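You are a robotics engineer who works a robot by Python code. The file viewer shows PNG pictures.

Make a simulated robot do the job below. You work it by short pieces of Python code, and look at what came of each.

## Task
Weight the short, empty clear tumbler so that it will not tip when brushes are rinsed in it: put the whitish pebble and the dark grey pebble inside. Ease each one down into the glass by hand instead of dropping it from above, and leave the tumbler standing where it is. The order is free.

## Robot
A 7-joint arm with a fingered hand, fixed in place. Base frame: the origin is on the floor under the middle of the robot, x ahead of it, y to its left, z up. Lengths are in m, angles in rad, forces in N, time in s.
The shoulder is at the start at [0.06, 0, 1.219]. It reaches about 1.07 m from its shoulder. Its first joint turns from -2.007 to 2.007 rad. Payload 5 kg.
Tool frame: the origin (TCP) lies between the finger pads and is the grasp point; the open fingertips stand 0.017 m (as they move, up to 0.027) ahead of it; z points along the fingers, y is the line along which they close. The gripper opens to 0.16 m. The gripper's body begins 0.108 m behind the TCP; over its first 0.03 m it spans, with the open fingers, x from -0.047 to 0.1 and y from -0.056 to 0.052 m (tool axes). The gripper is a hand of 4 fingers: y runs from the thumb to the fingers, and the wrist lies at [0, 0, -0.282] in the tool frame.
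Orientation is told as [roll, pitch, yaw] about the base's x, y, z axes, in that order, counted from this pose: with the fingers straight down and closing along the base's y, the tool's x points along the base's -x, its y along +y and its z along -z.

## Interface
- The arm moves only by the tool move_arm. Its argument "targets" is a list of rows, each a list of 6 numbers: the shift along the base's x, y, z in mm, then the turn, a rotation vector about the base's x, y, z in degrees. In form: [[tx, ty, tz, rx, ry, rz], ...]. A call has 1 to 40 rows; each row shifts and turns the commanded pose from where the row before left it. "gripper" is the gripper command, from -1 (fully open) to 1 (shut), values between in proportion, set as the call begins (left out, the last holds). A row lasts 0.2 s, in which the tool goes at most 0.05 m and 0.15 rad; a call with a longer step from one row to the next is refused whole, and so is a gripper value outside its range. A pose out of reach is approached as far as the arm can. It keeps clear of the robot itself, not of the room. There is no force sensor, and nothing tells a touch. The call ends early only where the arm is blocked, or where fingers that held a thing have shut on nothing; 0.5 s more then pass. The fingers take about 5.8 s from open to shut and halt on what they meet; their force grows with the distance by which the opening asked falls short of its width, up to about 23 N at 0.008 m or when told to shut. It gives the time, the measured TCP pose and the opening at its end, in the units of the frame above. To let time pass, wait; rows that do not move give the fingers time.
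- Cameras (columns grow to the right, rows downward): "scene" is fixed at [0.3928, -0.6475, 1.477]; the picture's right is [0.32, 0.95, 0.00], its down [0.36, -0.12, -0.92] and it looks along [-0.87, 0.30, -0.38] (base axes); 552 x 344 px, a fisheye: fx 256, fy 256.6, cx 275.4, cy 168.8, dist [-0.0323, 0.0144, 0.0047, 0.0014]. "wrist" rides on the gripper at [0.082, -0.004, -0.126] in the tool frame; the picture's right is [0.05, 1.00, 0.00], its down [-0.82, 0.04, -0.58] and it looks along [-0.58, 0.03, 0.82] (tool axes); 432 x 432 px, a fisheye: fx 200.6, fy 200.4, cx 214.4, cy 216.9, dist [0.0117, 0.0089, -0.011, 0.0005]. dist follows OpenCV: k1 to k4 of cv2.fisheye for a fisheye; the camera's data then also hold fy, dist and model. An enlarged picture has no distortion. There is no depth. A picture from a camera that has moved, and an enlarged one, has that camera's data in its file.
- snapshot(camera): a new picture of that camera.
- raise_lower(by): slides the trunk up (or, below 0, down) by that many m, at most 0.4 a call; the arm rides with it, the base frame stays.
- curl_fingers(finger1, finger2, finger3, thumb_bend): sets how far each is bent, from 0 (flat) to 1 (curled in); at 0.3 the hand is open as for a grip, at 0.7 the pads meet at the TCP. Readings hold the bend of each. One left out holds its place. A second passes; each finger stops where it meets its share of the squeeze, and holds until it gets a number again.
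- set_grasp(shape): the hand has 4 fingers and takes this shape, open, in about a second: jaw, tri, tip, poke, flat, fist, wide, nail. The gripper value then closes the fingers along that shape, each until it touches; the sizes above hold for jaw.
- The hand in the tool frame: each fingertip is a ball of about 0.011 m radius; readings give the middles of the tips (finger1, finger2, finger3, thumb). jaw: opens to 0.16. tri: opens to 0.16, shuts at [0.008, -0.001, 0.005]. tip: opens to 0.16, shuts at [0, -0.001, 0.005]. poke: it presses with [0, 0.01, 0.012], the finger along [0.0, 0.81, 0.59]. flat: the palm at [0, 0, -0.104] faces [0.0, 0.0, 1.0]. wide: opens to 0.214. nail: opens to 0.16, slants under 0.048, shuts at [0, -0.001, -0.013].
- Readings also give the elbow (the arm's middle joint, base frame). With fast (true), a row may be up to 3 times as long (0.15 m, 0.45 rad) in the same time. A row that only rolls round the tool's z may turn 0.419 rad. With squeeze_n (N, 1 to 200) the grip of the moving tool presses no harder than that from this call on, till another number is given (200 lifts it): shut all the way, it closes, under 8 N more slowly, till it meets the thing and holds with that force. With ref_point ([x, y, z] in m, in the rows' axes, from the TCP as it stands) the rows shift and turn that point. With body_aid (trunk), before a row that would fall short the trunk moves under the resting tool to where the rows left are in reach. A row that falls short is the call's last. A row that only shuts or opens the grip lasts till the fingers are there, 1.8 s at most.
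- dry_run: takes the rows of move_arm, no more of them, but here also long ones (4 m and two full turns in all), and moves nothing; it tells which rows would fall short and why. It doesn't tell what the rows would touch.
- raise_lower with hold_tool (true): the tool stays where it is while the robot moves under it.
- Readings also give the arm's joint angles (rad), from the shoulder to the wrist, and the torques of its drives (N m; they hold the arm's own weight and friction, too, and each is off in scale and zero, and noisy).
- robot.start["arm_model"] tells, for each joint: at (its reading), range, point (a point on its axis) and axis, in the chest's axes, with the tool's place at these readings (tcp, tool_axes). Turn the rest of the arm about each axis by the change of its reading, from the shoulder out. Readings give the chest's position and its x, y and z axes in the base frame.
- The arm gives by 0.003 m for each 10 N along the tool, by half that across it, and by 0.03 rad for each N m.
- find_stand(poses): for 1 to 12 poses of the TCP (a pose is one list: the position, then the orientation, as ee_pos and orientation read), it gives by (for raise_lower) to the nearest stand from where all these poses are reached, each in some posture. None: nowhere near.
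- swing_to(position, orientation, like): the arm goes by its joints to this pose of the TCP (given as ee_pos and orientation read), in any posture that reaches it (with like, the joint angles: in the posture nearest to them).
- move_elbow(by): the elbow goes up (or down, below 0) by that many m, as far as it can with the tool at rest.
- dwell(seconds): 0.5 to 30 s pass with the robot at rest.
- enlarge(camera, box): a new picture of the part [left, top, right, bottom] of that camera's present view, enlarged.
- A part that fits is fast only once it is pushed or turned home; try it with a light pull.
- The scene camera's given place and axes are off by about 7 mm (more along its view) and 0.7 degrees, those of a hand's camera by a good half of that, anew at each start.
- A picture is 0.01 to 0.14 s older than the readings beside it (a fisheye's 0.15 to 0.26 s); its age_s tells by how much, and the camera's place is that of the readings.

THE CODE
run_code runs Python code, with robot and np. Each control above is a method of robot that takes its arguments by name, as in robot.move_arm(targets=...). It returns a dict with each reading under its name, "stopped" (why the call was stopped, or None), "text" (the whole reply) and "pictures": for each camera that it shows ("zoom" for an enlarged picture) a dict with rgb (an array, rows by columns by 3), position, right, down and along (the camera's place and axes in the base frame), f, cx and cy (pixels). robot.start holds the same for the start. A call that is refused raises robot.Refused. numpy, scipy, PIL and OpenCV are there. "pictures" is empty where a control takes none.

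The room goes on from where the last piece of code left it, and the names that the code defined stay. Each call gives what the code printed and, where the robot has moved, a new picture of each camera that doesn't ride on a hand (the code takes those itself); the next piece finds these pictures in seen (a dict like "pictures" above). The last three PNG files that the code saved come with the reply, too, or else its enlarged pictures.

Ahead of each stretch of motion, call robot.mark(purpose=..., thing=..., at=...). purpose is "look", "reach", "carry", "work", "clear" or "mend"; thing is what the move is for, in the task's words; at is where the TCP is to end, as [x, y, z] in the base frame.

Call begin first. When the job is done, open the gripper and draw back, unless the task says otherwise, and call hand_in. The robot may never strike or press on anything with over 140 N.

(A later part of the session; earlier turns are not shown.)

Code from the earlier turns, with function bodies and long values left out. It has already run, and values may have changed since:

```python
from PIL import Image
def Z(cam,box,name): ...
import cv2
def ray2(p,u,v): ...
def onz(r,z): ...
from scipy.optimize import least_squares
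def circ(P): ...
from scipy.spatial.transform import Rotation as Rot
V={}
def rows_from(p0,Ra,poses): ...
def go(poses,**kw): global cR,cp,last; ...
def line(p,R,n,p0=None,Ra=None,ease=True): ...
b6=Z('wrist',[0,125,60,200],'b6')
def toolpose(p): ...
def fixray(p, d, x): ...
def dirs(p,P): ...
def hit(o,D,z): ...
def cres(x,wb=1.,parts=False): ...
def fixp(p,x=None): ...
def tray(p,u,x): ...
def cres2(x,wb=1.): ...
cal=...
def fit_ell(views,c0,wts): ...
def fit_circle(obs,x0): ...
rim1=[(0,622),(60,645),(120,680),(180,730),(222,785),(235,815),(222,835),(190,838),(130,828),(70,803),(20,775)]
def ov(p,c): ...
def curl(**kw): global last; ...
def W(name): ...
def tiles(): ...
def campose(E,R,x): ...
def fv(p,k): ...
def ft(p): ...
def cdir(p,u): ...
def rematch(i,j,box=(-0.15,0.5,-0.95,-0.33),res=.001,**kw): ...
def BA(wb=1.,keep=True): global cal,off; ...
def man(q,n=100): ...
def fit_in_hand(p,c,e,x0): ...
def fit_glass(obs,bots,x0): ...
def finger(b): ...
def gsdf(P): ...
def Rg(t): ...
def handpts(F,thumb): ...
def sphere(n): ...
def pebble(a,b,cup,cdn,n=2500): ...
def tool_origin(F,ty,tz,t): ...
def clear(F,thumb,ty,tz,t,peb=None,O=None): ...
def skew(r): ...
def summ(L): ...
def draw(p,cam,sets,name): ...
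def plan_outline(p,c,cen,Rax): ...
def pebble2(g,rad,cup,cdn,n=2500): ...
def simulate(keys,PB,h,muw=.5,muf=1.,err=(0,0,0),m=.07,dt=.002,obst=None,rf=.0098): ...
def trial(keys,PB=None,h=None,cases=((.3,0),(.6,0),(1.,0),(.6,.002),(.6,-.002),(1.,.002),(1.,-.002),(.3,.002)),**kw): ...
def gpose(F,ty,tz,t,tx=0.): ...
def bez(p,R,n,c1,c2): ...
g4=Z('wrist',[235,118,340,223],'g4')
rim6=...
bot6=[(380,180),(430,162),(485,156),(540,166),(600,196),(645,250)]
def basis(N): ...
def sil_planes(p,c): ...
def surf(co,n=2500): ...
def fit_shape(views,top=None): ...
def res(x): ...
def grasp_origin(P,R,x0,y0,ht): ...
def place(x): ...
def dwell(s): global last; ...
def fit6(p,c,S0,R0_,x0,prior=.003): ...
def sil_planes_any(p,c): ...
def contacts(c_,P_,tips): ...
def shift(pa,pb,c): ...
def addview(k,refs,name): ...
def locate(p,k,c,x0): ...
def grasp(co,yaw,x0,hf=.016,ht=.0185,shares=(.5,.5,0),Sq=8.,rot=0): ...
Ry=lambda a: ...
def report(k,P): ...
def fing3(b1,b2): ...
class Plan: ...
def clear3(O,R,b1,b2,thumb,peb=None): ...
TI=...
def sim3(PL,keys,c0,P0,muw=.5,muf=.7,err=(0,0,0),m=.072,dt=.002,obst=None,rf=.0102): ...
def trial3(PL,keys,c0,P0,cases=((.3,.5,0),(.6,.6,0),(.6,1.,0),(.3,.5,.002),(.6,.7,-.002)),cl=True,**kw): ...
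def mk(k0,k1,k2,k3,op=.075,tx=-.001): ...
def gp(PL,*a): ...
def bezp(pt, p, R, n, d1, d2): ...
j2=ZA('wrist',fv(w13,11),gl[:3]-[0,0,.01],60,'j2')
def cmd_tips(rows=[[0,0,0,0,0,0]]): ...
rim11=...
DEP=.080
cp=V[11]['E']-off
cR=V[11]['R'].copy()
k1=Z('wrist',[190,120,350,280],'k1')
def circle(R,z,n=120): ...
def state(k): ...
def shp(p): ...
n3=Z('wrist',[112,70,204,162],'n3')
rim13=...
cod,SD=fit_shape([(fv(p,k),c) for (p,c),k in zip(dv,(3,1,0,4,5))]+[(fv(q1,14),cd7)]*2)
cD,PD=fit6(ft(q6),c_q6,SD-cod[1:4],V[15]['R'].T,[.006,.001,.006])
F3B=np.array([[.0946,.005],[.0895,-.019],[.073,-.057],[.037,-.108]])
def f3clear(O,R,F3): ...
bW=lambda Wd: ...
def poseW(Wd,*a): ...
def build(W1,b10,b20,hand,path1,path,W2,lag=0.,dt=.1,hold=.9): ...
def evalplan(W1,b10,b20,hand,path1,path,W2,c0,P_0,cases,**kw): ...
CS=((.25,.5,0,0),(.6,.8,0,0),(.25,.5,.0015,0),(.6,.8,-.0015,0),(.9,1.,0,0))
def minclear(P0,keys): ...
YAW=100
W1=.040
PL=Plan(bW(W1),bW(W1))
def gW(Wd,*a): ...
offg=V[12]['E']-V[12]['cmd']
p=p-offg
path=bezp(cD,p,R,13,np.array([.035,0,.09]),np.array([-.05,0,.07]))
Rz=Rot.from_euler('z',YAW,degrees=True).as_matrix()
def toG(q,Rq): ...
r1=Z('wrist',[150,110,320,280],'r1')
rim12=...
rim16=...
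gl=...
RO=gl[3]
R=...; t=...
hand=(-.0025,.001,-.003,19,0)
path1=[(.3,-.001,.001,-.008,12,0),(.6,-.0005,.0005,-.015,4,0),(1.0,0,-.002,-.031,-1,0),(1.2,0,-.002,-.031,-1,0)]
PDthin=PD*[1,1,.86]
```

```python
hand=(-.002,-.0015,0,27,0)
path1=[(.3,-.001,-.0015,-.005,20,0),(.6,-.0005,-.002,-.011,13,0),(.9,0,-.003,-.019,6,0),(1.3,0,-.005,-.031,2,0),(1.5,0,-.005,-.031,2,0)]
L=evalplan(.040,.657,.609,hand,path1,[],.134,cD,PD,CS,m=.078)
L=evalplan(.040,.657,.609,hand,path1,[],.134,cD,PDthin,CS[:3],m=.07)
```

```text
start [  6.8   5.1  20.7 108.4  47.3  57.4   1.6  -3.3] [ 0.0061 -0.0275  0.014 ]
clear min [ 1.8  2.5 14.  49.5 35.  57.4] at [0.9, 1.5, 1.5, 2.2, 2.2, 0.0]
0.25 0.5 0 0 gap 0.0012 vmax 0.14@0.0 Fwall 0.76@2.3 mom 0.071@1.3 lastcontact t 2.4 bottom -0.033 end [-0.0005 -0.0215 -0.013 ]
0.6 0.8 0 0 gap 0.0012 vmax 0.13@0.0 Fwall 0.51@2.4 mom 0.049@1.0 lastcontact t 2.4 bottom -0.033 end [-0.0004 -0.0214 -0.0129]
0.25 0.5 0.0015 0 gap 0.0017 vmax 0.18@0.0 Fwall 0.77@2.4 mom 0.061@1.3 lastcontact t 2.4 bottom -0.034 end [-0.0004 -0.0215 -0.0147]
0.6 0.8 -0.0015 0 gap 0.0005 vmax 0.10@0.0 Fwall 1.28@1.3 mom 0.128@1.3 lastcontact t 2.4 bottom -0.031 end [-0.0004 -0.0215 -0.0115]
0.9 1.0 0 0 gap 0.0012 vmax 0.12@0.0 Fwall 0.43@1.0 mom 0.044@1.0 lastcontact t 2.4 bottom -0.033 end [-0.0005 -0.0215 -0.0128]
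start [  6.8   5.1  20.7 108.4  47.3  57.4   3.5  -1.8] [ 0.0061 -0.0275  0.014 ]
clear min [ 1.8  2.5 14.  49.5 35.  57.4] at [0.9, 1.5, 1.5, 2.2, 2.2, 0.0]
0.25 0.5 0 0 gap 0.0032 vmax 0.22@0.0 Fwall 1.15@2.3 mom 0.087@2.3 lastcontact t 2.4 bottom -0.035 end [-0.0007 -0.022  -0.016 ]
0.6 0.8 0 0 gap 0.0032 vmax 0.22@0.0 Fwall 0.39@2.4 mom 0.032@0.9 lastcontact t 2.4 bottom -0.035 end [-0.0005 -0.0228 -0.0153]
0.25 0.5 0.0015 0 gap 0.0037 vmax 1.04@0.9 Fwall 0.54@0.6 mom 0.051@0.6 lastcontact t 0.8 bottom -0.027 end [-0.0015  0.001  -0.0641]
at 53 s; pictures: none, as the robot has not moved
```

```python
def cmdpose(k,Wd,*a):  # commanded pose that puts the tips at a, using the offsets seen in view k
    P=Plan(bW(Wd),bW(Wd));E,R=gp(P,*a);Rc=V[k]['cR']@V[k]['R'].T@R
    return E-(V[k]['E']-V[k]['cmd']),Rc
V[16]['cR']=cR.copy()
r=go(line(*cmdpose(16,W1,*hand),3))
r2=Z('wrist',[150,110,320,280],'r2')
assert abs(r['width']-.0305)<.003
r=go([(cp,cR)],gripper=1-2*W1/.16)
r3=Z('wrist',[150,110,320,280],'r3')
w19=addview(17,(6,12,16),'w19');state(17);V[17]['cR']=cR.copy()
draw(r3,fv(r3,17),[(circle(RO,gl[2]),(0,255,255),0),(circle(gl[4],cal[6]),(255,255,0),0)],'r3')
```

```text
{'stopped': None, 'time': 54.0, 'ee_pos': [0.3654, -0.6813, 0.8604], 'orientation': [-0.47, 0.004, 1.746], 'width': 0.0309, 'bend': [0.66, 0.61, 0.27, 0.62], 'fingertips': [[0.0297, 0.0176, 0.0062], [0.0003, 0.0271, 0.0056], [-0.0301, 0.0946, 0.0051], [-0.0007, -0.0282, 0.0046]], 'joint angles': [1.499, 1.281, 0.398, 0.934, -0.188, 1.103, 1.22], 'joint torques': [-0.92, -34.07, 4.98, -9.12, 0.75, 0.28, -0.04]}
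r2 2.12 times; it has an f, cx and cy of its own (432, 432, 3) {'position': [0.3279, -0.77, 0.9742], 'right': [-0.8676, -0.2075, -0.4519], 'down': [-0.4366, 0.753, 0.4923], 'along': [0.238, 0.6244, -0.7438], 'f': 425.7, 'cx': 156.5, 'cy': 278.9, 'age_s': 0.17}
{'stopped': None, 'time': 55.2, 'ee_pos': [0.365, -0.6813, 0.8611], 'orientation': [-0.47, 0.005, 1.746], 'width': 0.0375, 'bend': [0.64, 0.59, 0.27, 0.6], 'fingertips': [[0.0302, 0.0231, 0.0057], [0.0006, 0.0323, 0.0059], [-0.0301, 0.0946, 0.0051], [0.0001, -0.0325, 0.0044]], 'joint angles': [1.499, 1.281, 0.398, 0.934, -0.188, 1.101, 1.222], 'joint torques': [1.0, -34.55, 3.63, -9.3, 0.49, 0.33, -0.07]}
r3 2.12 times; it has an f, cx and cy of its own (432, 432, 3) {'position': [0.3272, -0.77, 0.9742], 'right': [-0.8674, -0.2064, -0.4528], 'down': [-0.4364, 0.7529, 0.4925], 'along': [0.2393, 0.6249, -0.7431], 'f': 425.7, 'cx': 156.5, 'cy': 278.9, 'age_s': 0.187}
cam-derived tcp [ 0.3659 -0.6804  0.8602] cmd [ 0.3634 -0.6821  0.8609] rot err deg [ 0.0189  0.2762 -0.0829]
cal [-0.005   0.0029  0.0024 -0.0009 -0.0027 -0.0026  0.7486] matches [49, 41, 85] E [ 0.3661 -0.6809  0.8606] E-cmd [ 0.0027  0.0012 -0.0003]
tips mid in glass frame [-0.002  -0.0026 -0.0002] rot err [-0.0491  0.2493 -0.0289]
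at 55 s; pictures: scene, r2.png, w19.png, r3.png
```

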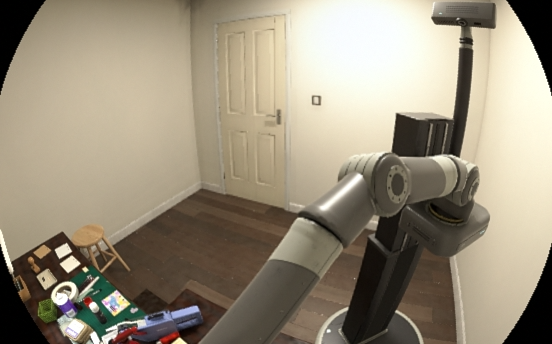

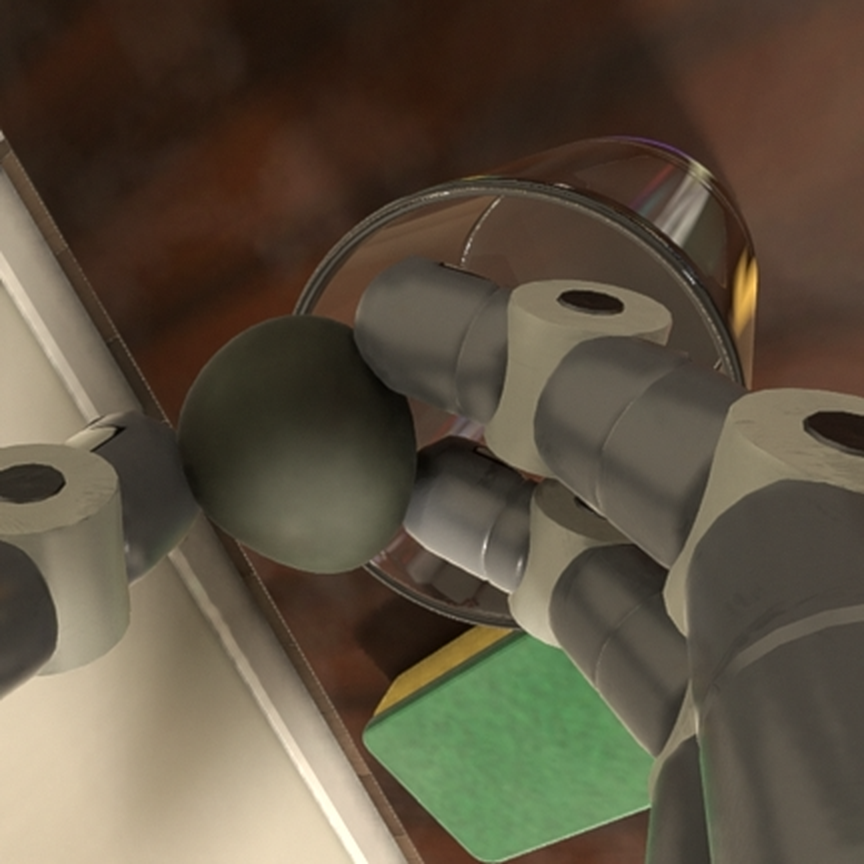

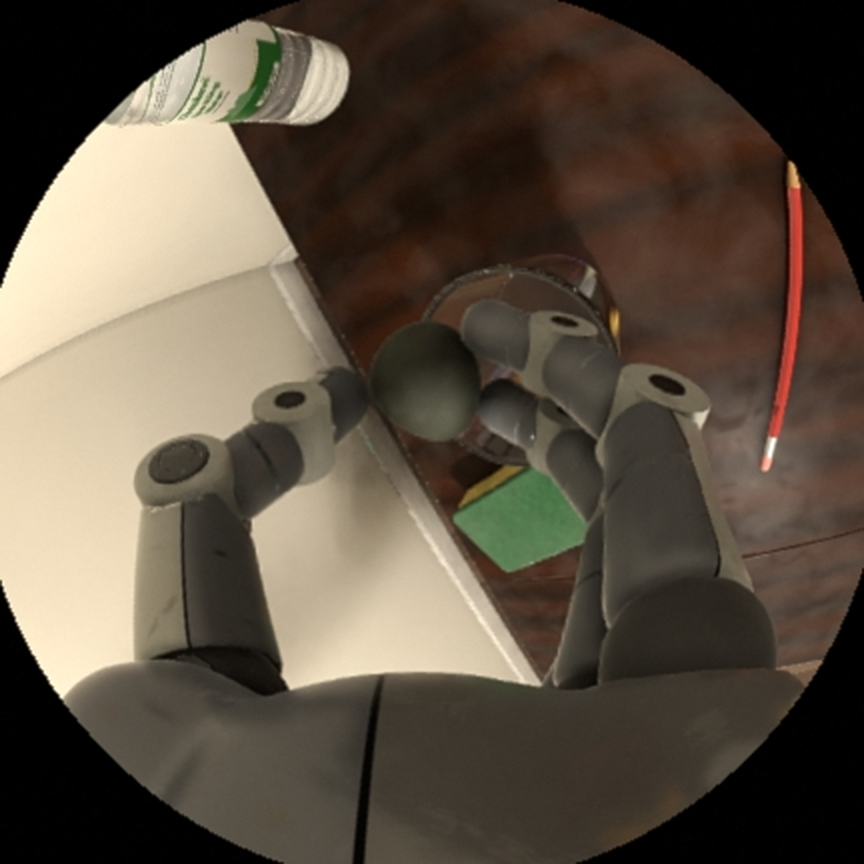

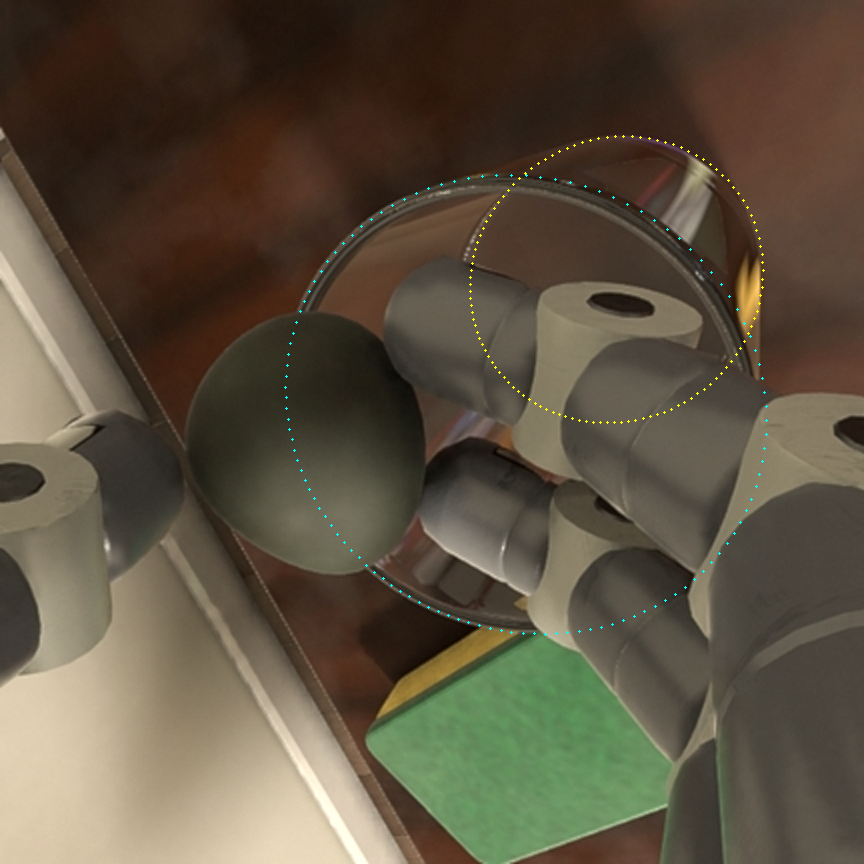

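```python
def rimfit(p,k,pts):
    s=least_squares(lambda x:[np.linalg.norm(onz(ray2(fv(p,k),*q),gl[2])[:2]-x)-gl[3] for q in pts],gl[:2]);Rz=Rot.from_euler('z',YAW,degrees=True).as_matrix()
    print('rim centre',s.x,'shift in glass frame',Rz[:2,:2].T@(s.x-gl[:2]),'res',np.round(np.array(s.fun)*1000,1));return s.x
rim17=[(299,310),(322,265),(362,222),(425,189),(505,177),(585,190),(655,228),(710,283),(742,340),(753,380),(372,570),(430,608),(490,628),(528,632)]
gl[:2]=rimfit(r3,17,rim17);state(17)
c_r3=man([(312,312),(350,319),(385,348),(414,395),(426,452),(418,505),(392,550),(340,574),(290,566),(240,538),(203,495),(187,443),(196,392),(224,352),(266,322)])
cD2,PD2=fit6(ft(r3),c_r3,SD-cod[1:4],V[15]['R'].T,[.006,.001,.006]);contacts(cD2,PD2,last['fingertips'])
def nowG(k): 
    Rz=Rot.from_euler('z',YAW,degrees=True).as_matrix();return Rz.T@(V[k]['E']-gl[:3]),Rz.T@V[k]['R']
print(clear3(*nowG(17),.637,.591,TI(.6),cD2+PD2).round(1))
m0=nowG(17)[0]+nowG(17)[1]@PL.mid
def st2(path1,b1e): return [(0,*m0,27,0,0,.637,.591,.6),(.2,*m0,27,0,0,.637,.591,.6)]+[(.2+k[0],*k[1:],0,b1e,.591,.6) for k in path1]
for path1 in([(.3,-.002,-.001,-.005,19,0),(.6,-.002,-.0005,-.011,10,0),(.9,-.002,-.001,-.019,3,0),(1.3,-.0015,-.002,-.031,-1,0),(1.5,-.0015,-.002,-.031,-1,0)],
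             [(.3,-.002,-.002,-.005,20,0),(.6,-.002,-.002,-.011,12,0),(.9,-.001,-.003,-.019,5,0),(1.3,-.0005,-.004,-.031,1,0),(1.5,-.0005,-.004,-.031,1,0)]):
    for b1e in(.637,.591):
        keys=st2(path1,b1e);minclear(PL,keys);trial3(PL,keys,cD2,PD2,((.25,.5,0),(.7,.9,0)),cl=False,m=.078,rf=.0107)
print([f3clear(*PL.pose(*k[1:7]),F3B) for k in keys])
```

```text
rim centre [ 0.3422 -0.6982] shift in glass frame [ 0.0003 -0.0008] res [-0.5 -0.1  0.1 -0.  -0.1 -0.  -0.2 -0.3 -0.2 -0.3 -0.5 -0.3 -0.1 -0.2]
tips mid in glass frame [-0.0023 -0.0018 -0.0002] rot err [-0.0491  0.2493 -0.0289]
c [0.0075 0.0028 0.0046] rot [-0.5443 -0.7232 -4.6667] rms 0.00014
   -1.0 [ 0.6985  0.7097 -0.0917]
   -0.9 [-0.0877  0.9861 -0.1414]
   2.1 [-0.2222 -0.9707 -0.0911]
[  7.2   2.7  24.2 110.   46.9  57.1   2.5  -3. ]
clear min [ 5.   2.1 11.9 45.7 36.4 57.2] at [1.5, 1.5, 0.8, 1.5, 1.5, 0.0]
0.25 0.5 0 gap 0.0024 vmax 0.18@0.0 Fwall 0.80@0.3 mom 0.082@0.3 lastcontact t 1.7 bottom -0.032 end [ 0.0033 -0.021  -0.012 ]
0.7 0.9 0 gap 0.0024 vmax 0.16@0.0 Fwall 0.89@0.5 mom 0.090@0.5 lastcontact t 1.7 bottom -0.032 end [ 0.0032 -0.0209 -0.0117]
clear min [ 0.3  2.1 11.9 45.7 36.4 57.2] at [0.8, 1.5, 0.8, 1.5, 1.5, 0.0]
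0.25 0.5 0 gap 0.0024 vmax 0.18@0.0 Fwall 0.61@1.7 mom 0.061@0.1 lastcontact t 1.7 bottom -0.036 end [-0.0014 -0.0208 -0.016 ]
0.7 0.9 0 gap 0.0024 vmax 0.16@0.0 Fwall 0.49@1.7 mom 0.038@1.7 lastcontact t 1.7 bottom -0.035 end [-0.0016 -0.0202 -0.0149]
clear min [ 5.1  2.1 13.2 48.2 35.4 57.2] at [1.5, 1.5, 0.8, 1.5, 1.5, 0.0]
0.25 0.5 0 gap 0.0024 vmax 0.18@0.0 Fwall 1.88@0.4 mom 0.192@0.4 lastcontact t 1.7 bottom -0.030 end [ 0.0039 -0.0212 -0.0103]
0.7 0.9 0 gap 0.0024 vmax 0.16@0.0 Fwall 2.35@0.6 mom 0.236@0.6 lastcontact t 1.7 bottom -0.030 end [ 0.0038 -0.0212 -0.0101]
clear min [ 0.7  2.1 13.2 48.2 35.4 57.2] at [0.5, 1.5, 0.8, 1.5, 1.5, 0.0]
0.25 0.5 0 gap 0.0024 vmax 0.18@0.0 Fwall 0.59@0.1 mom 0.061@0.1 lastcontact t 1.7 bottom -0.034 end [-0.0005 -0.021  -0.0137]
0.7 0.9 0 gap 0.0024 vmax 0.16@0.0 Fwall 0.42@0.5 mom 0.042@0.4 lastcontact t 1.7 bottom -0.033 end [-0.0008 -0.0204 -0.0128]
[(20.1, 53.2), (20.1, 53.2), (22.3, 55.6), (22.7, 58.1), (20.4, 57.9), (16.1, 50.3), (16.1, 50.3)]
at 55 s; pictures: none, as the robot has not moved
```

```python
from scipy.interpolate import PchipInterpolator as Pch
pa=np.array([(0,*m0,27,0),(.4,-.002,-.001,-.0045,18.5,0),(.8,-.002,-.0005,-.011,8.5,0),(1.2,-.002,-.001,-.019,1.5,0),(1.8,-.0015,-.002,-.031,-2.5,0)])
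f=Pch(pa[:,0],pa[:,1:]);path=[cmdpose(17,W1,*f(t)) for t in np.arange(.2,1.81,.2)]
print([clear3(*PL.pose(*f(t)),.637,.591,TI(.6))[:3].round(1).tolist() for t in np.arange(.2,1.81,.2)])
r=go(path)
s1=Z('wrist',[150,110,350,310],'s1')
w20=addview(18,(6,12,16),'w20');state(18);V[18]['cR']=cR.copy()
def overlay(p,k,name): draw(p,fv(p,k),[(circle(RO,gl[2]),(0,255,255),0),(circle(gl[4],cal[6]),(255,255,0),0)],name)
overlay(s1,18,'s1')
```

```text
[[6.9, 2.7, 20.3], [6.7, 2.7, 16.5], [6.4, 2.8, 13.2], [6.2, 2.9, 12.0], [6.1, 3.2, 13.1], [6.0, 3.4, 14.2], [5.8, 3.4, 15.0], [5.6, 3.3, 15.7], [5.4, 2.9, 16.4]]
{'stopped': None, 'time': 57.7, 'ee_pos': [0.3723, -0.677, 0.8138], 'orientation': [0.043, -0.004, 1.745], 'width': 0.0377, 'bend': [0.64, 0.59, 0.27, 0.6], 'fingertips': [[0.0304, 0.0227, 0.0073], [0.0003, 0.0331, 0.0055], [-0.0301, 0.0946, 0.0051], [0.0001, -0.0325, 0.0044]], 'joint angles': [1.141, 1.381, 0.045, 0.7, -0.449, 1.269, 1.525], 'joint torques': [0.99, -36.9, 0.54, -10.82, -0.13, 0.17, -0.13]}
s1 1.65 times; it has an f, cx and cy of its own (432, 432, 3) {'position': [0.3965, -0.7567, 0.9391], 'right': [-0.9731, -0.2267, 0.0413], 'down': [-0.161, 0.7974, 0.5815], 'along': [-0.1647, 0.5592, -0.8125], 'f': 330.2, 'cx': 127.9, 'cy': 234.1, 'age_s': 0.17}
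cam-derived tcp [ 0.3731 -0.6772  0.814 ] cmd [ 0.3699 -0.6804  0.8154] rot err deg [0.1461 0.2033 0.1727]
cal [-0.005   0.0029  0.0024 -0.0009 -0.0028 -0.0027  0.7486] matches [38, 25, 19] E [ 0.3725 -0.6779  0.8142] E-cmd [ 0.0027  0.0025 -0.0012]
tips mid in glass frame [-0.0003 -0.0022 -0.032 ] rot err [0.1862 0.2152 0.0777]
at 58 s; pictures: scene, w20.png, s1.png
```

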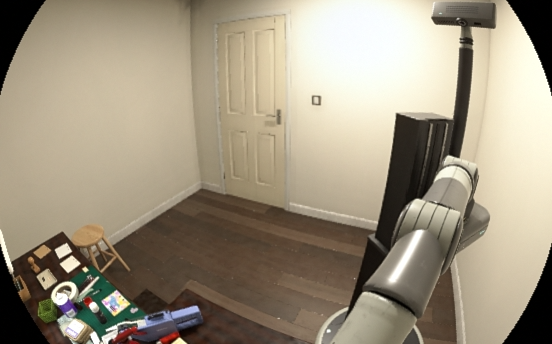

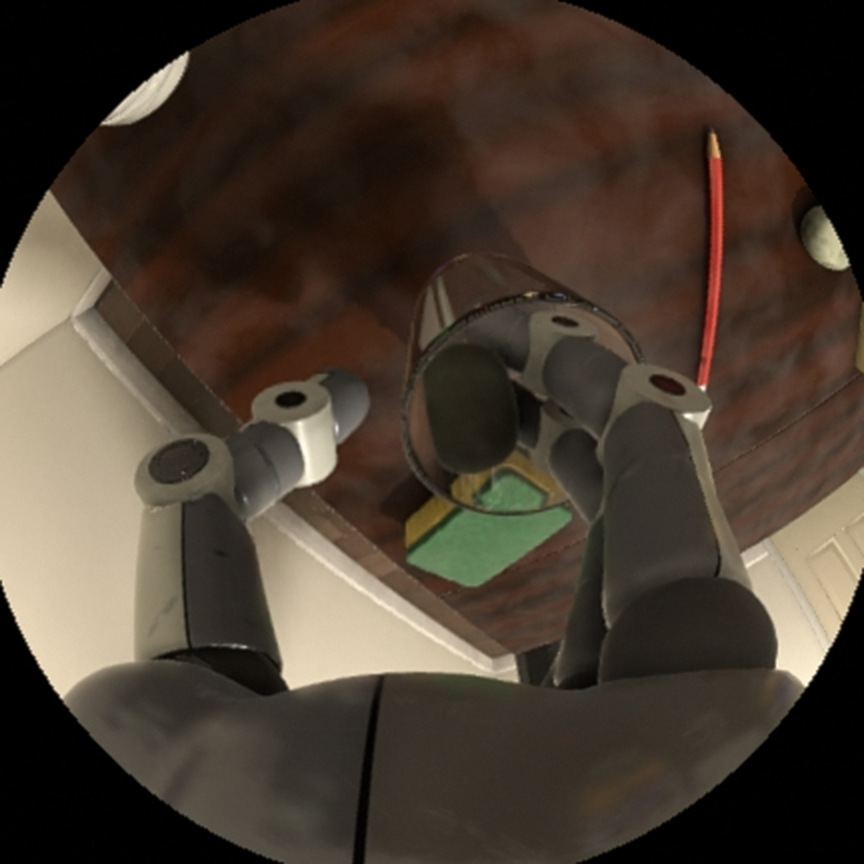

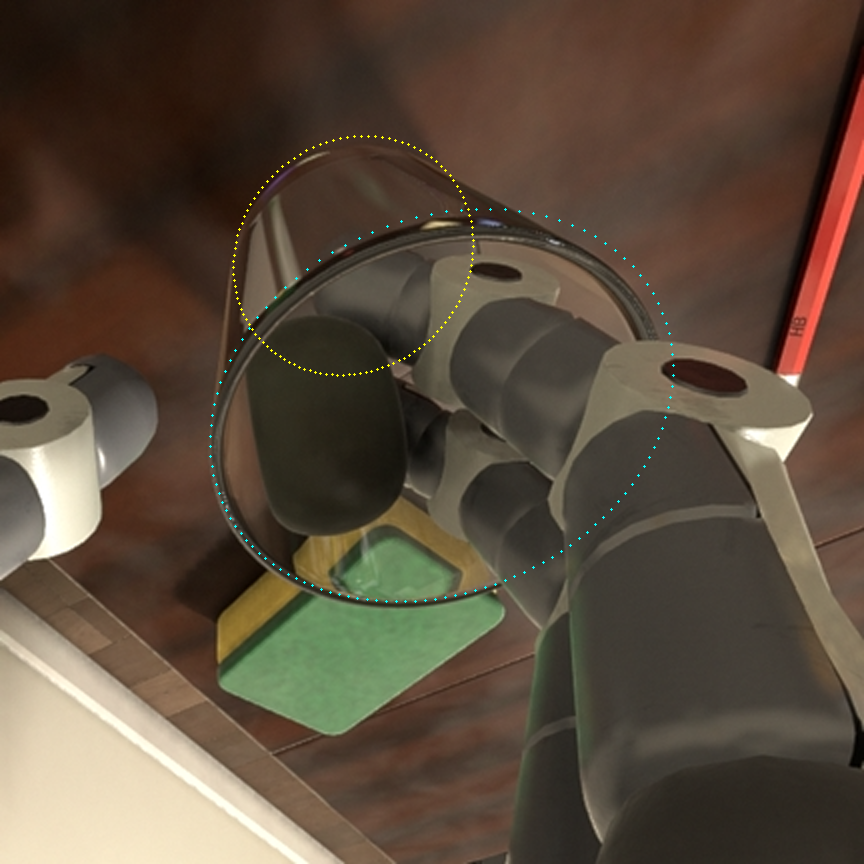

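```python
rim18=[(213,455),(220,395),(248,335),(295,285),(360,247),(430,228),(500,225),(560,238),(610,268),(645,310),(657,335),(225,510),(260,560),(320,595),(395,607),(460,600),(500,584)]
bot18=[(243,225),(265,190),(305,157),(360,141),(410,152)]
for z in(.837,.839,.841): print(z,circ([onz(ray2(fv(s1,18),*q),z) for q in rim18]))
print('base',least_squares(lambda x:[np.linalg.norm(onz(ray2(fv(s1,18),*q),cal[6])[:2]-x)-gl[4] for q in bot18],gl[:2]).x)
print([circ([onz(ray2(fv(p,k),*q),z) for q in Q])[1].item() for z in(.839,.841) for p,k,Q in((n3,13,rim13),(g4,6,rim6),(k1,12,rim12),(r1,16,rim16),(r3,17,rim17))])
s2=Z('wrist',[200,160,290,250],'s2')
a=np.clip((s2['rgb']/255.)**.5*290,0,255).astype(np.uint8);Image.fromarray(a).resize((864,864),Image.LANCZOS).save('s2.png')
```

```text
0.837 (array([ 0.3401, -0.694 ]), np.float64(0.0414), np.float64(0.0004))
0.839 (array([ 0.3412, -0.6952]), np.float64(0.0406), np.float64(0.0004))
0.841 (array([ 0.3422, -0.6963]), np.float64(0.0397), np.float64(0.0004))
base [ 0.3418 -0.6968]
[0.0403, 0.0403, 0.0406, 0.0404, 0.0404, 0.0399, 0.0399, 0.04, 0.0398, 0.0398]
s2 4.48 times; it has an f, cx and cy of its own (432, 432, 3) {'position': [0.3965, -0.7567, 0.9391], 'right': [-0.9731, -0.2267, 0.0413], 'down': [-0.161, 0.7974, 0.5815], 'along': [-0.1647, 0.5592, -0.8125], 'f': 897.7, 'cx': 66.5, 'cy': 274.8, 'age_s': 0.17}
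at 58 s; pictures: s2.png
```

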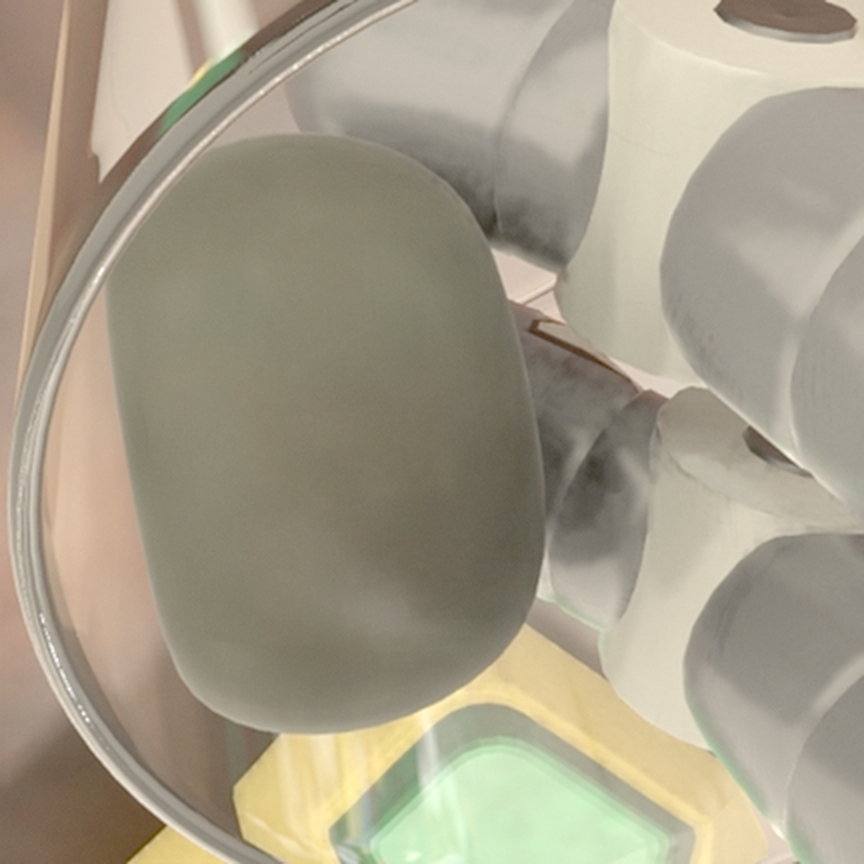

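```python
gl[:2]=[0.3422,-0.6964];state(18);m0=nowG(18)[0]+nowG(18)[1]@PL.mid
def cl(Wd,a,dW=0):
    O,R=poseW(Wd,*a);b=bW(Wd+dW)
    c1=clear3(O,R,b+.04,b-.008,TI(b));c2=clear3(O,R,b,b,TI(b))
    return [round(x.item(),1) for x in(c1[0],c2[0],c1[1],c1[2],c1[3],c1[4])]+list(f3clear(O,R,F3B))
print('f1(off) f1(eq) f2 thumb thumb-table f3(out) f3(in) f3-table')
print(cl(W1,(*m0,-2.5,0)))
for Wd in(.04,.06,.075,.09):
    for t in(0,-4,-8,-12): print(Wd,t,cl(Wd,(-.0015,-.002,-.061,t,1)))
for Wd in(.09,.11,.125):
    for t in(0,-4,-8): print('end',Wd,t,cl(Wd,(-.0015,.010,-.061,t,2)))
```

```text
tips mid in glass frame [-0.002  -0.0019 -0.032 ] rot err [0.1862 0.2152 0.0777]
f1(off) f1(eq) f2 thumb thumb-table f3(out) f3(in) f3-table
[4.9, 1.2, 2.8, 16.7, 43.0, 35.6, 15.6, 53.2]
0.04 0 [-2.0, -5.9, -6.2, 18.4, 16.6, 18.9, 7.8, 20.6]
0.04 -4 [1.3, -2.3, -2.5, 18.7, 11.7, 18.1, 6.2, 25.0]
0.04 -8 [3.6, 1.3, 1.2, 18.7, 6.9, 17.4, 4.5, 29.5]
0.04 -12 [3.6, 4.3, 4.7, 18.3, 2.3, 16.4, 2.8, 33.8]
0.06 0 [1.6, -1.4, -1.5, 38.3, 17.5, 13.6, 2.4, 20.6]
0.06 -4 [3.6, 2.1, 2.1, 38.6, 11.1, 12.4, 0.7, 24.4]
0.06 -8 [3.6, 4.5, 5.4, 38.5, 4.7, 11.2, -0.8, 28.1]
0.06 -12 [3.6, 5.3, 6.5, 38.0, -1.5, 10.1, -2.3, 31.7]
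0.075 0 [3.6, 2.3, 2.4, 52.9, 18.2, 9.4, -1.2, 20.6]
0.075 -4 [3.6, 4.6, 5.6, 53.2, 10.6, 8.0, -2.8, 23.8]
0.075 -8 [3.6, 5.5, 6.7, 53.1, 3.1, 6.8, -4.0, 27.0]
0.075 -12 [3.6, 6.3, 7.6, 52.4, -4.2, 5.7, -5.1, 30.2]
0.09 0 [3.6, 4.9, 6.0, 65.9, 18.9, 5.3, -4.1, 20.6]
0.09 -4 [3.6, 5.7, 7.0, 67.8, 10.3, 3.9, -5.3, 23.3]
0.09 -8 [3.6, 6.3, 7.9, 67.6, 1.7, 2.7, -6.0, 26.0]
0.09 -12 [3.6, 6.3, 8.8, 66.9, -6.8, 1.7, -6.7, 28.6]
end 0.09 0 [-0.5, -3.3, -3.9, 54.1, 18.6, 12.4, 1.6, 19.8]
end 0.09 -4 [2.3, -2.0, -2.2, 55.9, 9.9, 10.6, -0.2, 22.5]
end 0.09 -8 [3.3, -0.7, -0.8, 55.7, 1.3, 8.9, -1.8, 25.2]
end 0.11 0 [3.2, -0.6, -0.6, 69.0, 19.6, 6.9, -2.6, 19.8]
end 0.11 -4 [4.2, 0.7, 0.7, 72.7, 9.6, 5.1, -3.8, 21.8]
end 0.11 -8 [5.1, 2.0, 2.0, 74.2, -0.5, 3.5, -4.8, 23.8]
end 0.125 0 [4.8, 1.7, 1.9, 76.6, 19.5, 3.1, -4.6, 19.8]
end 0.125 -4 [5.7, 3.0, 3.2, 81.1, 9.1, 1.4, -5.4, 21.3]
end 0.125 -8 [6.3, 3.7, 4.4, 85.0, -1.7, -0.0, -5.7, 22.8]
at 58 s; pictures: none, as the robot has not moved
```

```python
def sync(k,Wa,Wb,pa,lag=0.):
    pa=np.array(pa);f=Pch(pa[:,0],pa[:,1:]);out=[]
    for t in np.arange(.2,pa[-1,0]+.01,.2):
        Wn=float(np.clip(Wa+.0276*(t-lag),Wa,Wb));out.append(cmdpose(k,Wn,*f(t)));print(round(t,1),round(Wn,4),cl(Wn,f(t)))
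    t=robot.dry_run(targets=rows_from(cp,cR,out))['text'];assert t.startswith('every'),t
    return out
W2=.06
path=sync(18,W1,W2,[(0,*m0,-2.5,0),(.4,-.002,-.0015,-.040,-3.5,.7),(.8,-.0018,-.0015,-.049,-4,1.6),(1.4,-.0015,-.0015,-.060,-4.5,2.5)])
r=go(path,gripper=1-2*W2/.16)
s3=Z('wrist',[150,110,350,310],'s3')
PL=Plan(bW(W2),bW(W2));w21=addview(19,(6,16,18),'w21');state(19);V[19]['cR']=cR.copy()
def bright(p): q=dict(p);q['rgb']=np.clip((p['rgb']/255.)**.6*290,0,255).astype(np.uint8);return q
overlay(bright(s3),19,'s3')
```

```text
0.2 0.0455 [4.8, 1.4, 2.8, 22.3, 38.2, 31.5, 12.5, 49.5]
0.4 0.051 [4.6, 1.9, 2.9, 28.0, 33.2, 27.3, 9.3, 45.4]
0.6 0.0566 [4.4, 2.6, 3.1, 33.8, 27.9, 22.8, 6.3, 40.6]
0.8 0.06 [4.3, 3.2, 3.0, 37.4, 22.9, 19.3, 4.2, 35.9]
1.0 0.06 [4.1, 3.2, 2.4, 37.6, 18.5, 17.2, 3.3, 31.8]
1.2 0.06 [4.0, 3.2, 1.8, 37.9, 14.4, 15.3, 2.6, 28.1]
1.4 0.06 [3.9, 3.2, 1.3, 38.1, 10.7, 13.6, 2.1, 24.6]
{'stopped': None, 'time': 59.6, 'ee_pos': [0.3808, -0.6764, 0.7843], 'orientation': [0.079, 0.038, 1.744], 'width': 0.0618, 'bend': [0.55, 0.53, 0.01, 0.55], 'fingertips': [[0.0301, 0.0407, 0.0065], [-0.0006, 0.0453, 0.0067], [-0.0297, 0.1249, -0.015], [0.0003, -0.041, 0.0043]], 'joint angles': [1.101, 1.417, 0.017, 0.707, -0.447, 1.18, 1.613], 'joint torques': [-0.76, -35.68, 0.43, -10.69, -0.11, 0.02, -0.03]}
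s3 1.65 times; it has an f, cx and cy of its own (432, 432, 3) {'position': [0.4071, -0.75, 0.9116], 'right': [-0.9723, -0.2196, 0.0801], 'down': [-0.1414, 0.8253, 0.5467], 'along': [-0.1861, 0.5202, -0.8335], 'f': 330.2, 'cx': 127.9, 'cy': 234.1, 'age_s': 0.17}
cam-derived tcp [ 0.3804 -0.6765  0.7836] cmd [ 0.3793 -0.6779  0.7848] rot err deg [ 0.4213  0.2811 -0.1224]
cal [-0.0049  0.0029  0.0023 -0.0009 -0.0028 -0.0025  0.7488] matches [28, 18, 80] E [ 0.3812 -0.676   0.7842] E-cmd [ 0.0019  0.002  -0.0006]
tips mid in glass frame [-0.0017 -0.0006 -0.0595] rot err [ 0.4745  0.2684 -0.1661]
at 60 s; pictures: scene, w21.png, s3.png
```

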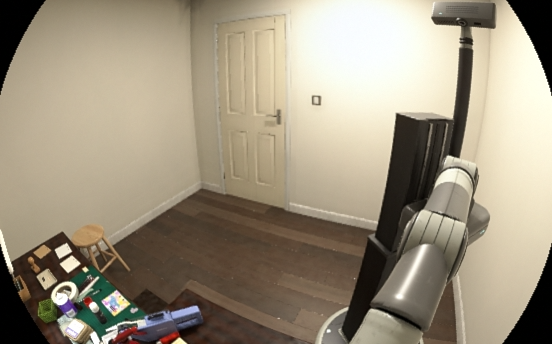

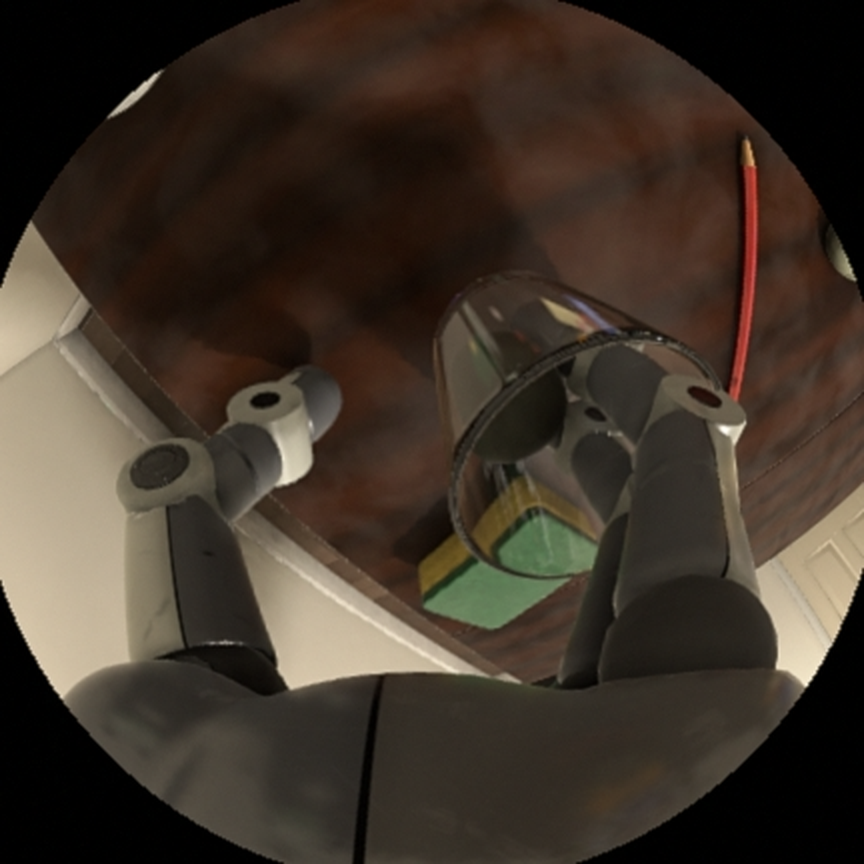

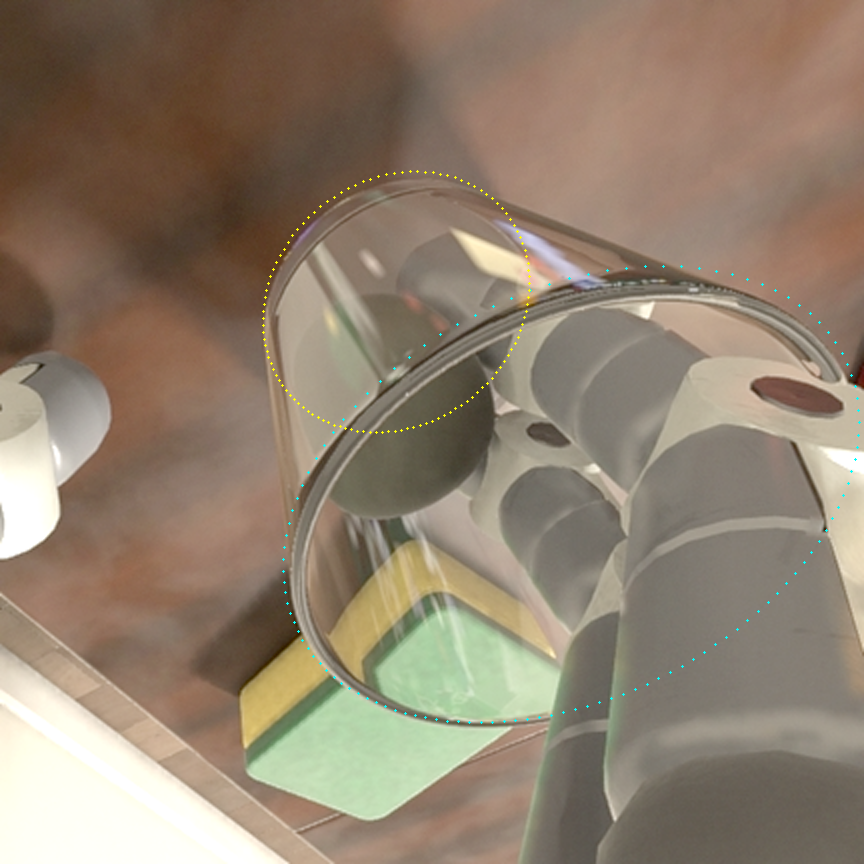

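```python
rim19=[(290,570),(298,510),(330,445),(385,383),(460,332),(550,296),(640,280),(720,287),(785,315),(830,355),(845,383),(298,630),(335,680),(400,715),(480,728),(550,720)]
for z in(.839,.841): print(z,circ([onz(ray2(fv(s3,19),*q),z) for q in rim19]))
gl[:2]=rimfit(s3,19,rim19);state(19)
c_s3=man([(385,293),(430,303),(465,338),(488,380),(494,425),(478,472),(435,505),(375,518),(335,503),(310,462),(294,405),(297,355),(325,313)])
cD3,PD3=fit6(ft(s3),c_s3,SD-cod[1:4],V[15]['R'].T,[.01,.025,0]);contacts(cD3,PD3,last['fingertips'])
O,R=nowG(19);print('pebble in glass',O+R@cD3,clear3(O,R,.549,.526,TI(.55),cD3+PD3).round(1))
print([(O+R@np.array(c)).round(4) for c in last['fingertips']])
m0=O+R@PL.mid
def cl(Wd,a,dW=0):
    O,R=poseW(Wd,*a);b=bW(Wd+dW);return clear3(O,R,b,b-.02,TI(max(b,.3))).round(1).tolist()
for Wd in(.11,.125,.14):
    for t,q in((0,2),(-3,2),(-3,4),(2,3)): print(Wd,t,q,cl(Wd,(-.002,.012,-.061,t,q)))
```

```text
0.839 (array([ 0.3398, -0.6936]), np.float64(0.0411), np.float64(0.0003))
0.841 (array([ 0.3416, -0.6951]), np.float64(0.0399), np.float64(0.0003))
rim centre [ 0.3416 -0.6951] shift in glass frame [0.0014 0.0004] res [-0.7 -0.1  0.3  0.5  0.3  0.  -0.  -0.2 -0.5 -0.3 -0.2 -0.3 -0.3 -0.3  0.2  0. ]
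tips mid in glass frame [-0.0031 -0.001  -0.0595] rot err [ 0.4745  0.2684 -0.1661]
c [ 0.0113  0.0293 -0.0108] rot [-10.5193   0.4865  -8.9133] rms 0.0011
   -1.2 [0.4305 0.3582 0.8284]
   -3.4 [-0.0611  0.4614  0.8851]
   38.2 [-0.1798 -0.9684  0.1729]
pebble in glass [ 0.0012 -0.014  -0.0434] [  1.8   1.2  36.8  11.4  13.   47.7  -0.1 -59.1]
[array([-0.0182, -0.0013, -0.059 ]), array([ 0.0125,  0.0033, -0.06  ]), array([ 0.0427,  0.0809, -0.0333]), array([ 0.0113, -0.0829, -0.0644])]
0.11 0 2 [-2.5, -3.3, 67.0, 19.6, 7.6, 39.8]
0.11 -3 2 [-1.5, -2.2, 70.2, 12.1, 6.2, 42.9]
0.11 -3 4 [-0.9, -2.7, 70.3, 11.4, 7.2, 41.3]
0.11 2 3 [-2.9, -4.2, 65.0, 24.0, 9.1, 36.9]
0.125 0 2 [-0.1, -0.4, 74.6, 19.5, 3.7, 39.8]
0.125 -3 2 [0.9, 0.7, 77.9, 11.7, 2.4, 42.5]
0.125 -3 4 [1.5, 0.1, 78.2, 11.2, 3.6, 40.9]
0.125 2 3 [-0.5, -1.3, 72.8, 24.5, 5.2, 37.2]
0.14 0 2 [2.1, 2.3, 82.2, 19.5, 0.2, 39.8]
0.14 -3 2 [2.1, 2.3, 85.5, 10.9, -1.0, 42.1]
0.14 -3 4 [2.2, 2.2, 85.8, 10.4, 0.4, 40.5]
0.14 2 3 [2.1, 2.0, 80.3, 24.9, 1.7, 37.5]
at 60 s; pictures: none, as the robot has not moved
```

```python
W3=.13
path=sync(19,W2,W3,[(0,*m0,-4.5,2.5),(1.0,-.002,.004,-.061,-4.5,2.5),(1.8,-.002,.008,-.062,-3.5,3),(2.6,-.0015,.012,-.062,-2.5,3.5)],lag=-.05)
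r=go(path,gripper=1-2*W3/.16)
s4=Z('wrist',[220,110,400,290],'s4')
PL=Plan(bW(W3),bW(W3));w22=addview(20,(6,18,19),'w22');state(20);V[20]['cR']=cR.copy()
overlay(bright(s4),20,'s4')
```

```text
0.2 0.0669 [2.4, 1.8, 43.1, 10.6, 11.6, 46.9]
0.4 0.0724 [2.4, 2.2, 47.5, 10.1, 10.6, 46.3]
0.6 0.0779 [2.4, 2.0, 52.0, 9.6, 9.6, 45.8]
0.8 0.0835 [2.4, 1.8, 56.4, 9.1, 8.5, 45.3]
1.0 0.089 [2.3, 1.6, 60.8, 8.7, 7.4, 44.8]
1.2 0.0945 [2.2, 1.5, 65.0, 8.4, 6.4, 44.1]
1.4 0.1 [2.1, 1.3, 68.5, 8.5, 5.4, 43.2]
1.6 0.1055 [2.0, 1.2, 71.9, 8.9, 4.6, 42.3]
1.8 0.1111 [2.0, 1.2, 75.4, 9.5, 3.9, 41.5]
2.0 0.1166 [2.1, 1.2, 77.1, 10.1, 3.2, 41.0]
2.2 0.1221 [2.3, 1.2, 78.7, 10.6, 2.6, 40.6]
2.4 0.1276 [2.6, 1.3, 80.3, 10.9, 2.1, 40.1]
2.6 0.13 [2.3, 0.7, 80.2, 11.4, 2.4, 39.7]
{'stopped': None, 'time': 62.7, 'ee_pos': [0.4025, -0.6697, 0.7823], 'orientation': [0.045, 0.066, 1.747], 'width': 0.13, 'bend': [0.38, 0.38, 0.02, 0.38], 'fingertips': [[0.0298, 0.075, 0.0073], [-0.0001, 0.0748, 0.006], [-0.0302, 0.1236, -0.0137], [0.0006, -0.0783, 0.0049]], 'joint angles': [1.089, 1.398, 0.035, 0.754, -0.417, 1.105, 1.651], 'joint torques': [-0.49, -36.32, 1.23, -12.44, 0.11, -0.21, -0.21]}
s4 1.43 times; it has an f, cx and cy of its own (432, 432, 3) {'position': [0.4249, -0.7399, 0.9117], 'right': [-0.9739, -0.2219, 0.0475], 'down': [-0.1647, 0.8349, 0.5251], 'along': [-0.1562, 0.5036, -0.8498], 'f': 286.1, 'cx': -8.2, 'cy': 263.8, 'age_s': 0.17}
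cam-derived tcp [ 0.4028 -0.6689  0.7814] cmd [ 0.4004 -0.6722  0.7818] rot err deg [ 0.2594  0.3097 -0.2196]
cal [-0.005   0.0029  0.0022 -0.0009 -0.0028 -0.0024  0.7489] matches [34, 51, 64] E [ 0.4026 -0.6696  0.7813] E-cmd [ 0.0022  0.0027 -0.0005]
tips mid in glass frame [-0.0008  0.0116 -0.0617] rot err [ 0.2201  0.2861 -0.1863]
at 63 s; pictures: scene, w22.png, s4.png
```

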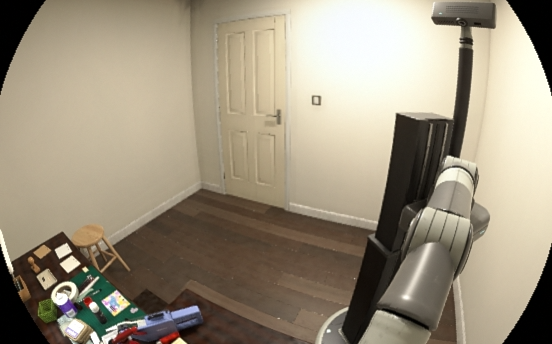

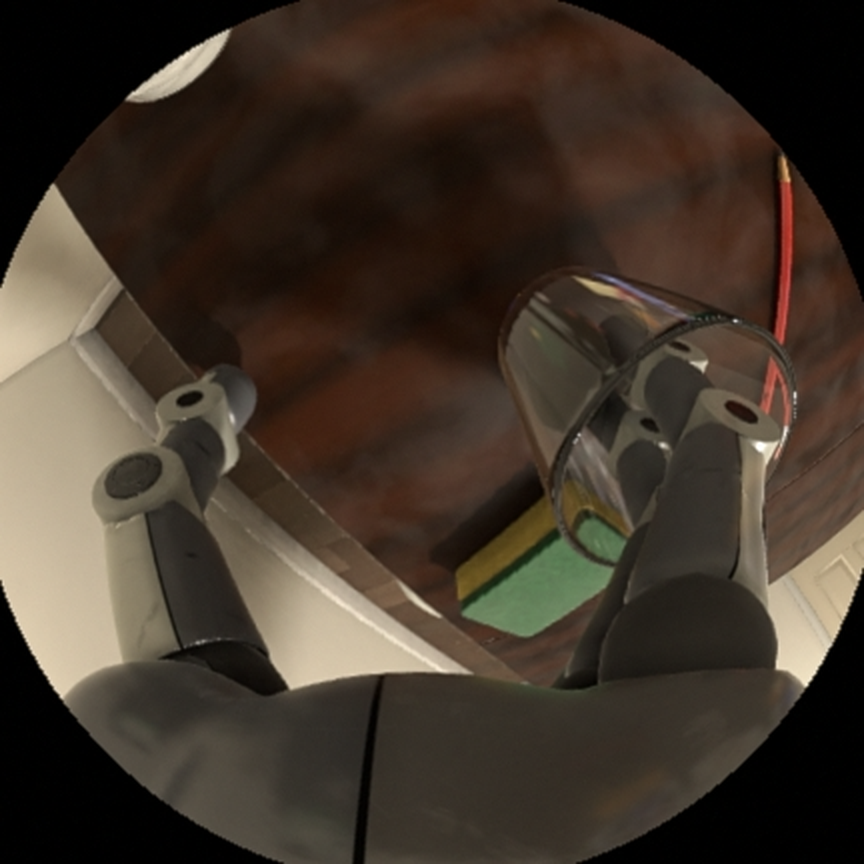

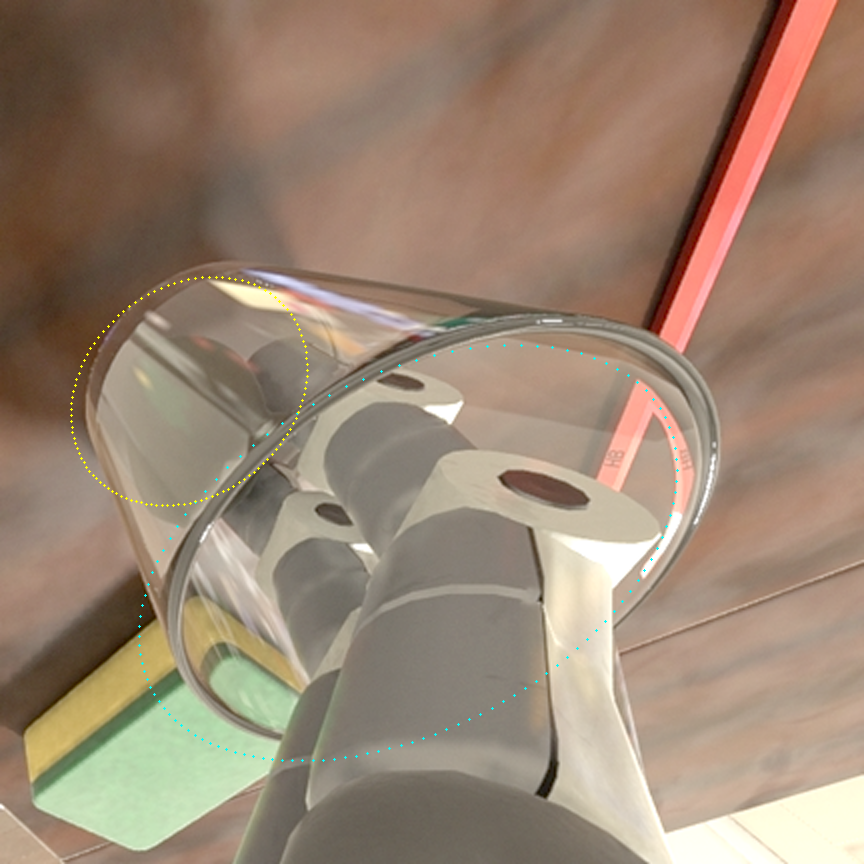

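```python
rim20=[(165,610),(175,555),(210,495),(270,428),(350,368),(440,328),(540,313),(620,324),(680,355),(712,400),(719,455),(700,525),(660,585),(618,627),(175,675),(215,718),(280,740)]
for z in(.839,.841): print(z,circ([onz(ray2(fv(s4,20),*q),z) for q in rim20]))
gl[:2]=rimfit(s4,20,rim20);state(20)
print('base',least_squares(lambda x:[np.linalg.norm(onz(ray2(fv(s4,20),*q),cal[6])[:2]-x)-gl[4] for q in [(85,400),(95,350),(130,300),(180,270),(230,261)]],gl[:2]).x)
s5=Z('wrist',[245,140,335,230],'s5')
def enh(p):
    q=dict(p);lab=cv2.cvtColor(cv2.GaussianBlur(p['rgb'],(0,0),.8),cv2.COLOR_RGB2LAB);lab[...,0]=cv2.createCLAHE(5,(4,4)).apply(lab[...,0]);lab[...,1:]=np.clip(128+(lab[...,1:].astype(int)-128)*2.5,0,255);q['rgb']=cv2.cvtColor(lab,cv2.COLOR_LAB2RGB);return q
draw(enh(s5),fv(s5,20),[(circle(.0325,gl[2]-DEP),(255,255,0),0)],'s5')
```

```text
0.839 (array([ 0.3365, -0.6986]), np.float64(0.0414), np.float64(0.0005))
0.841 (array([ 0.3389, -0.6996]), np.float64(0.0403), np.float64(0.0005))
rim centre [ 0.339  -0.6998] shift in glass frame [-0.0042  0.0034] res [ 0.   0.5  0.2  0.3  0.6  0.5 -0.2 -0.6 -0.5 -0.3  0.   0.7  0.9  0.8  0.3  0.1 -0.7]
tips mid in glass frame [ 0.0034  0.0082 -0.0617] rot err [ 0.2201  0.2861 -0.1863]
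base [ 0.3391 -0.6997]
s5 3.79 times; it has an f, cx and cy of its own (432, 432, 3) {'position': [0.4249, -0.7399, 0.9117], 'right': [-0.9739, -0.2219, 0.0475], 'down': [-0.1647, 0.8349, 0.5251], 'along': [-0.1562, 0.5036, -0.8498], 'f': 759.7, 'cx': -117.1, 'cy': 362.7, 'age_s': 0.17}
at 63 s; pictures: s5.png
```

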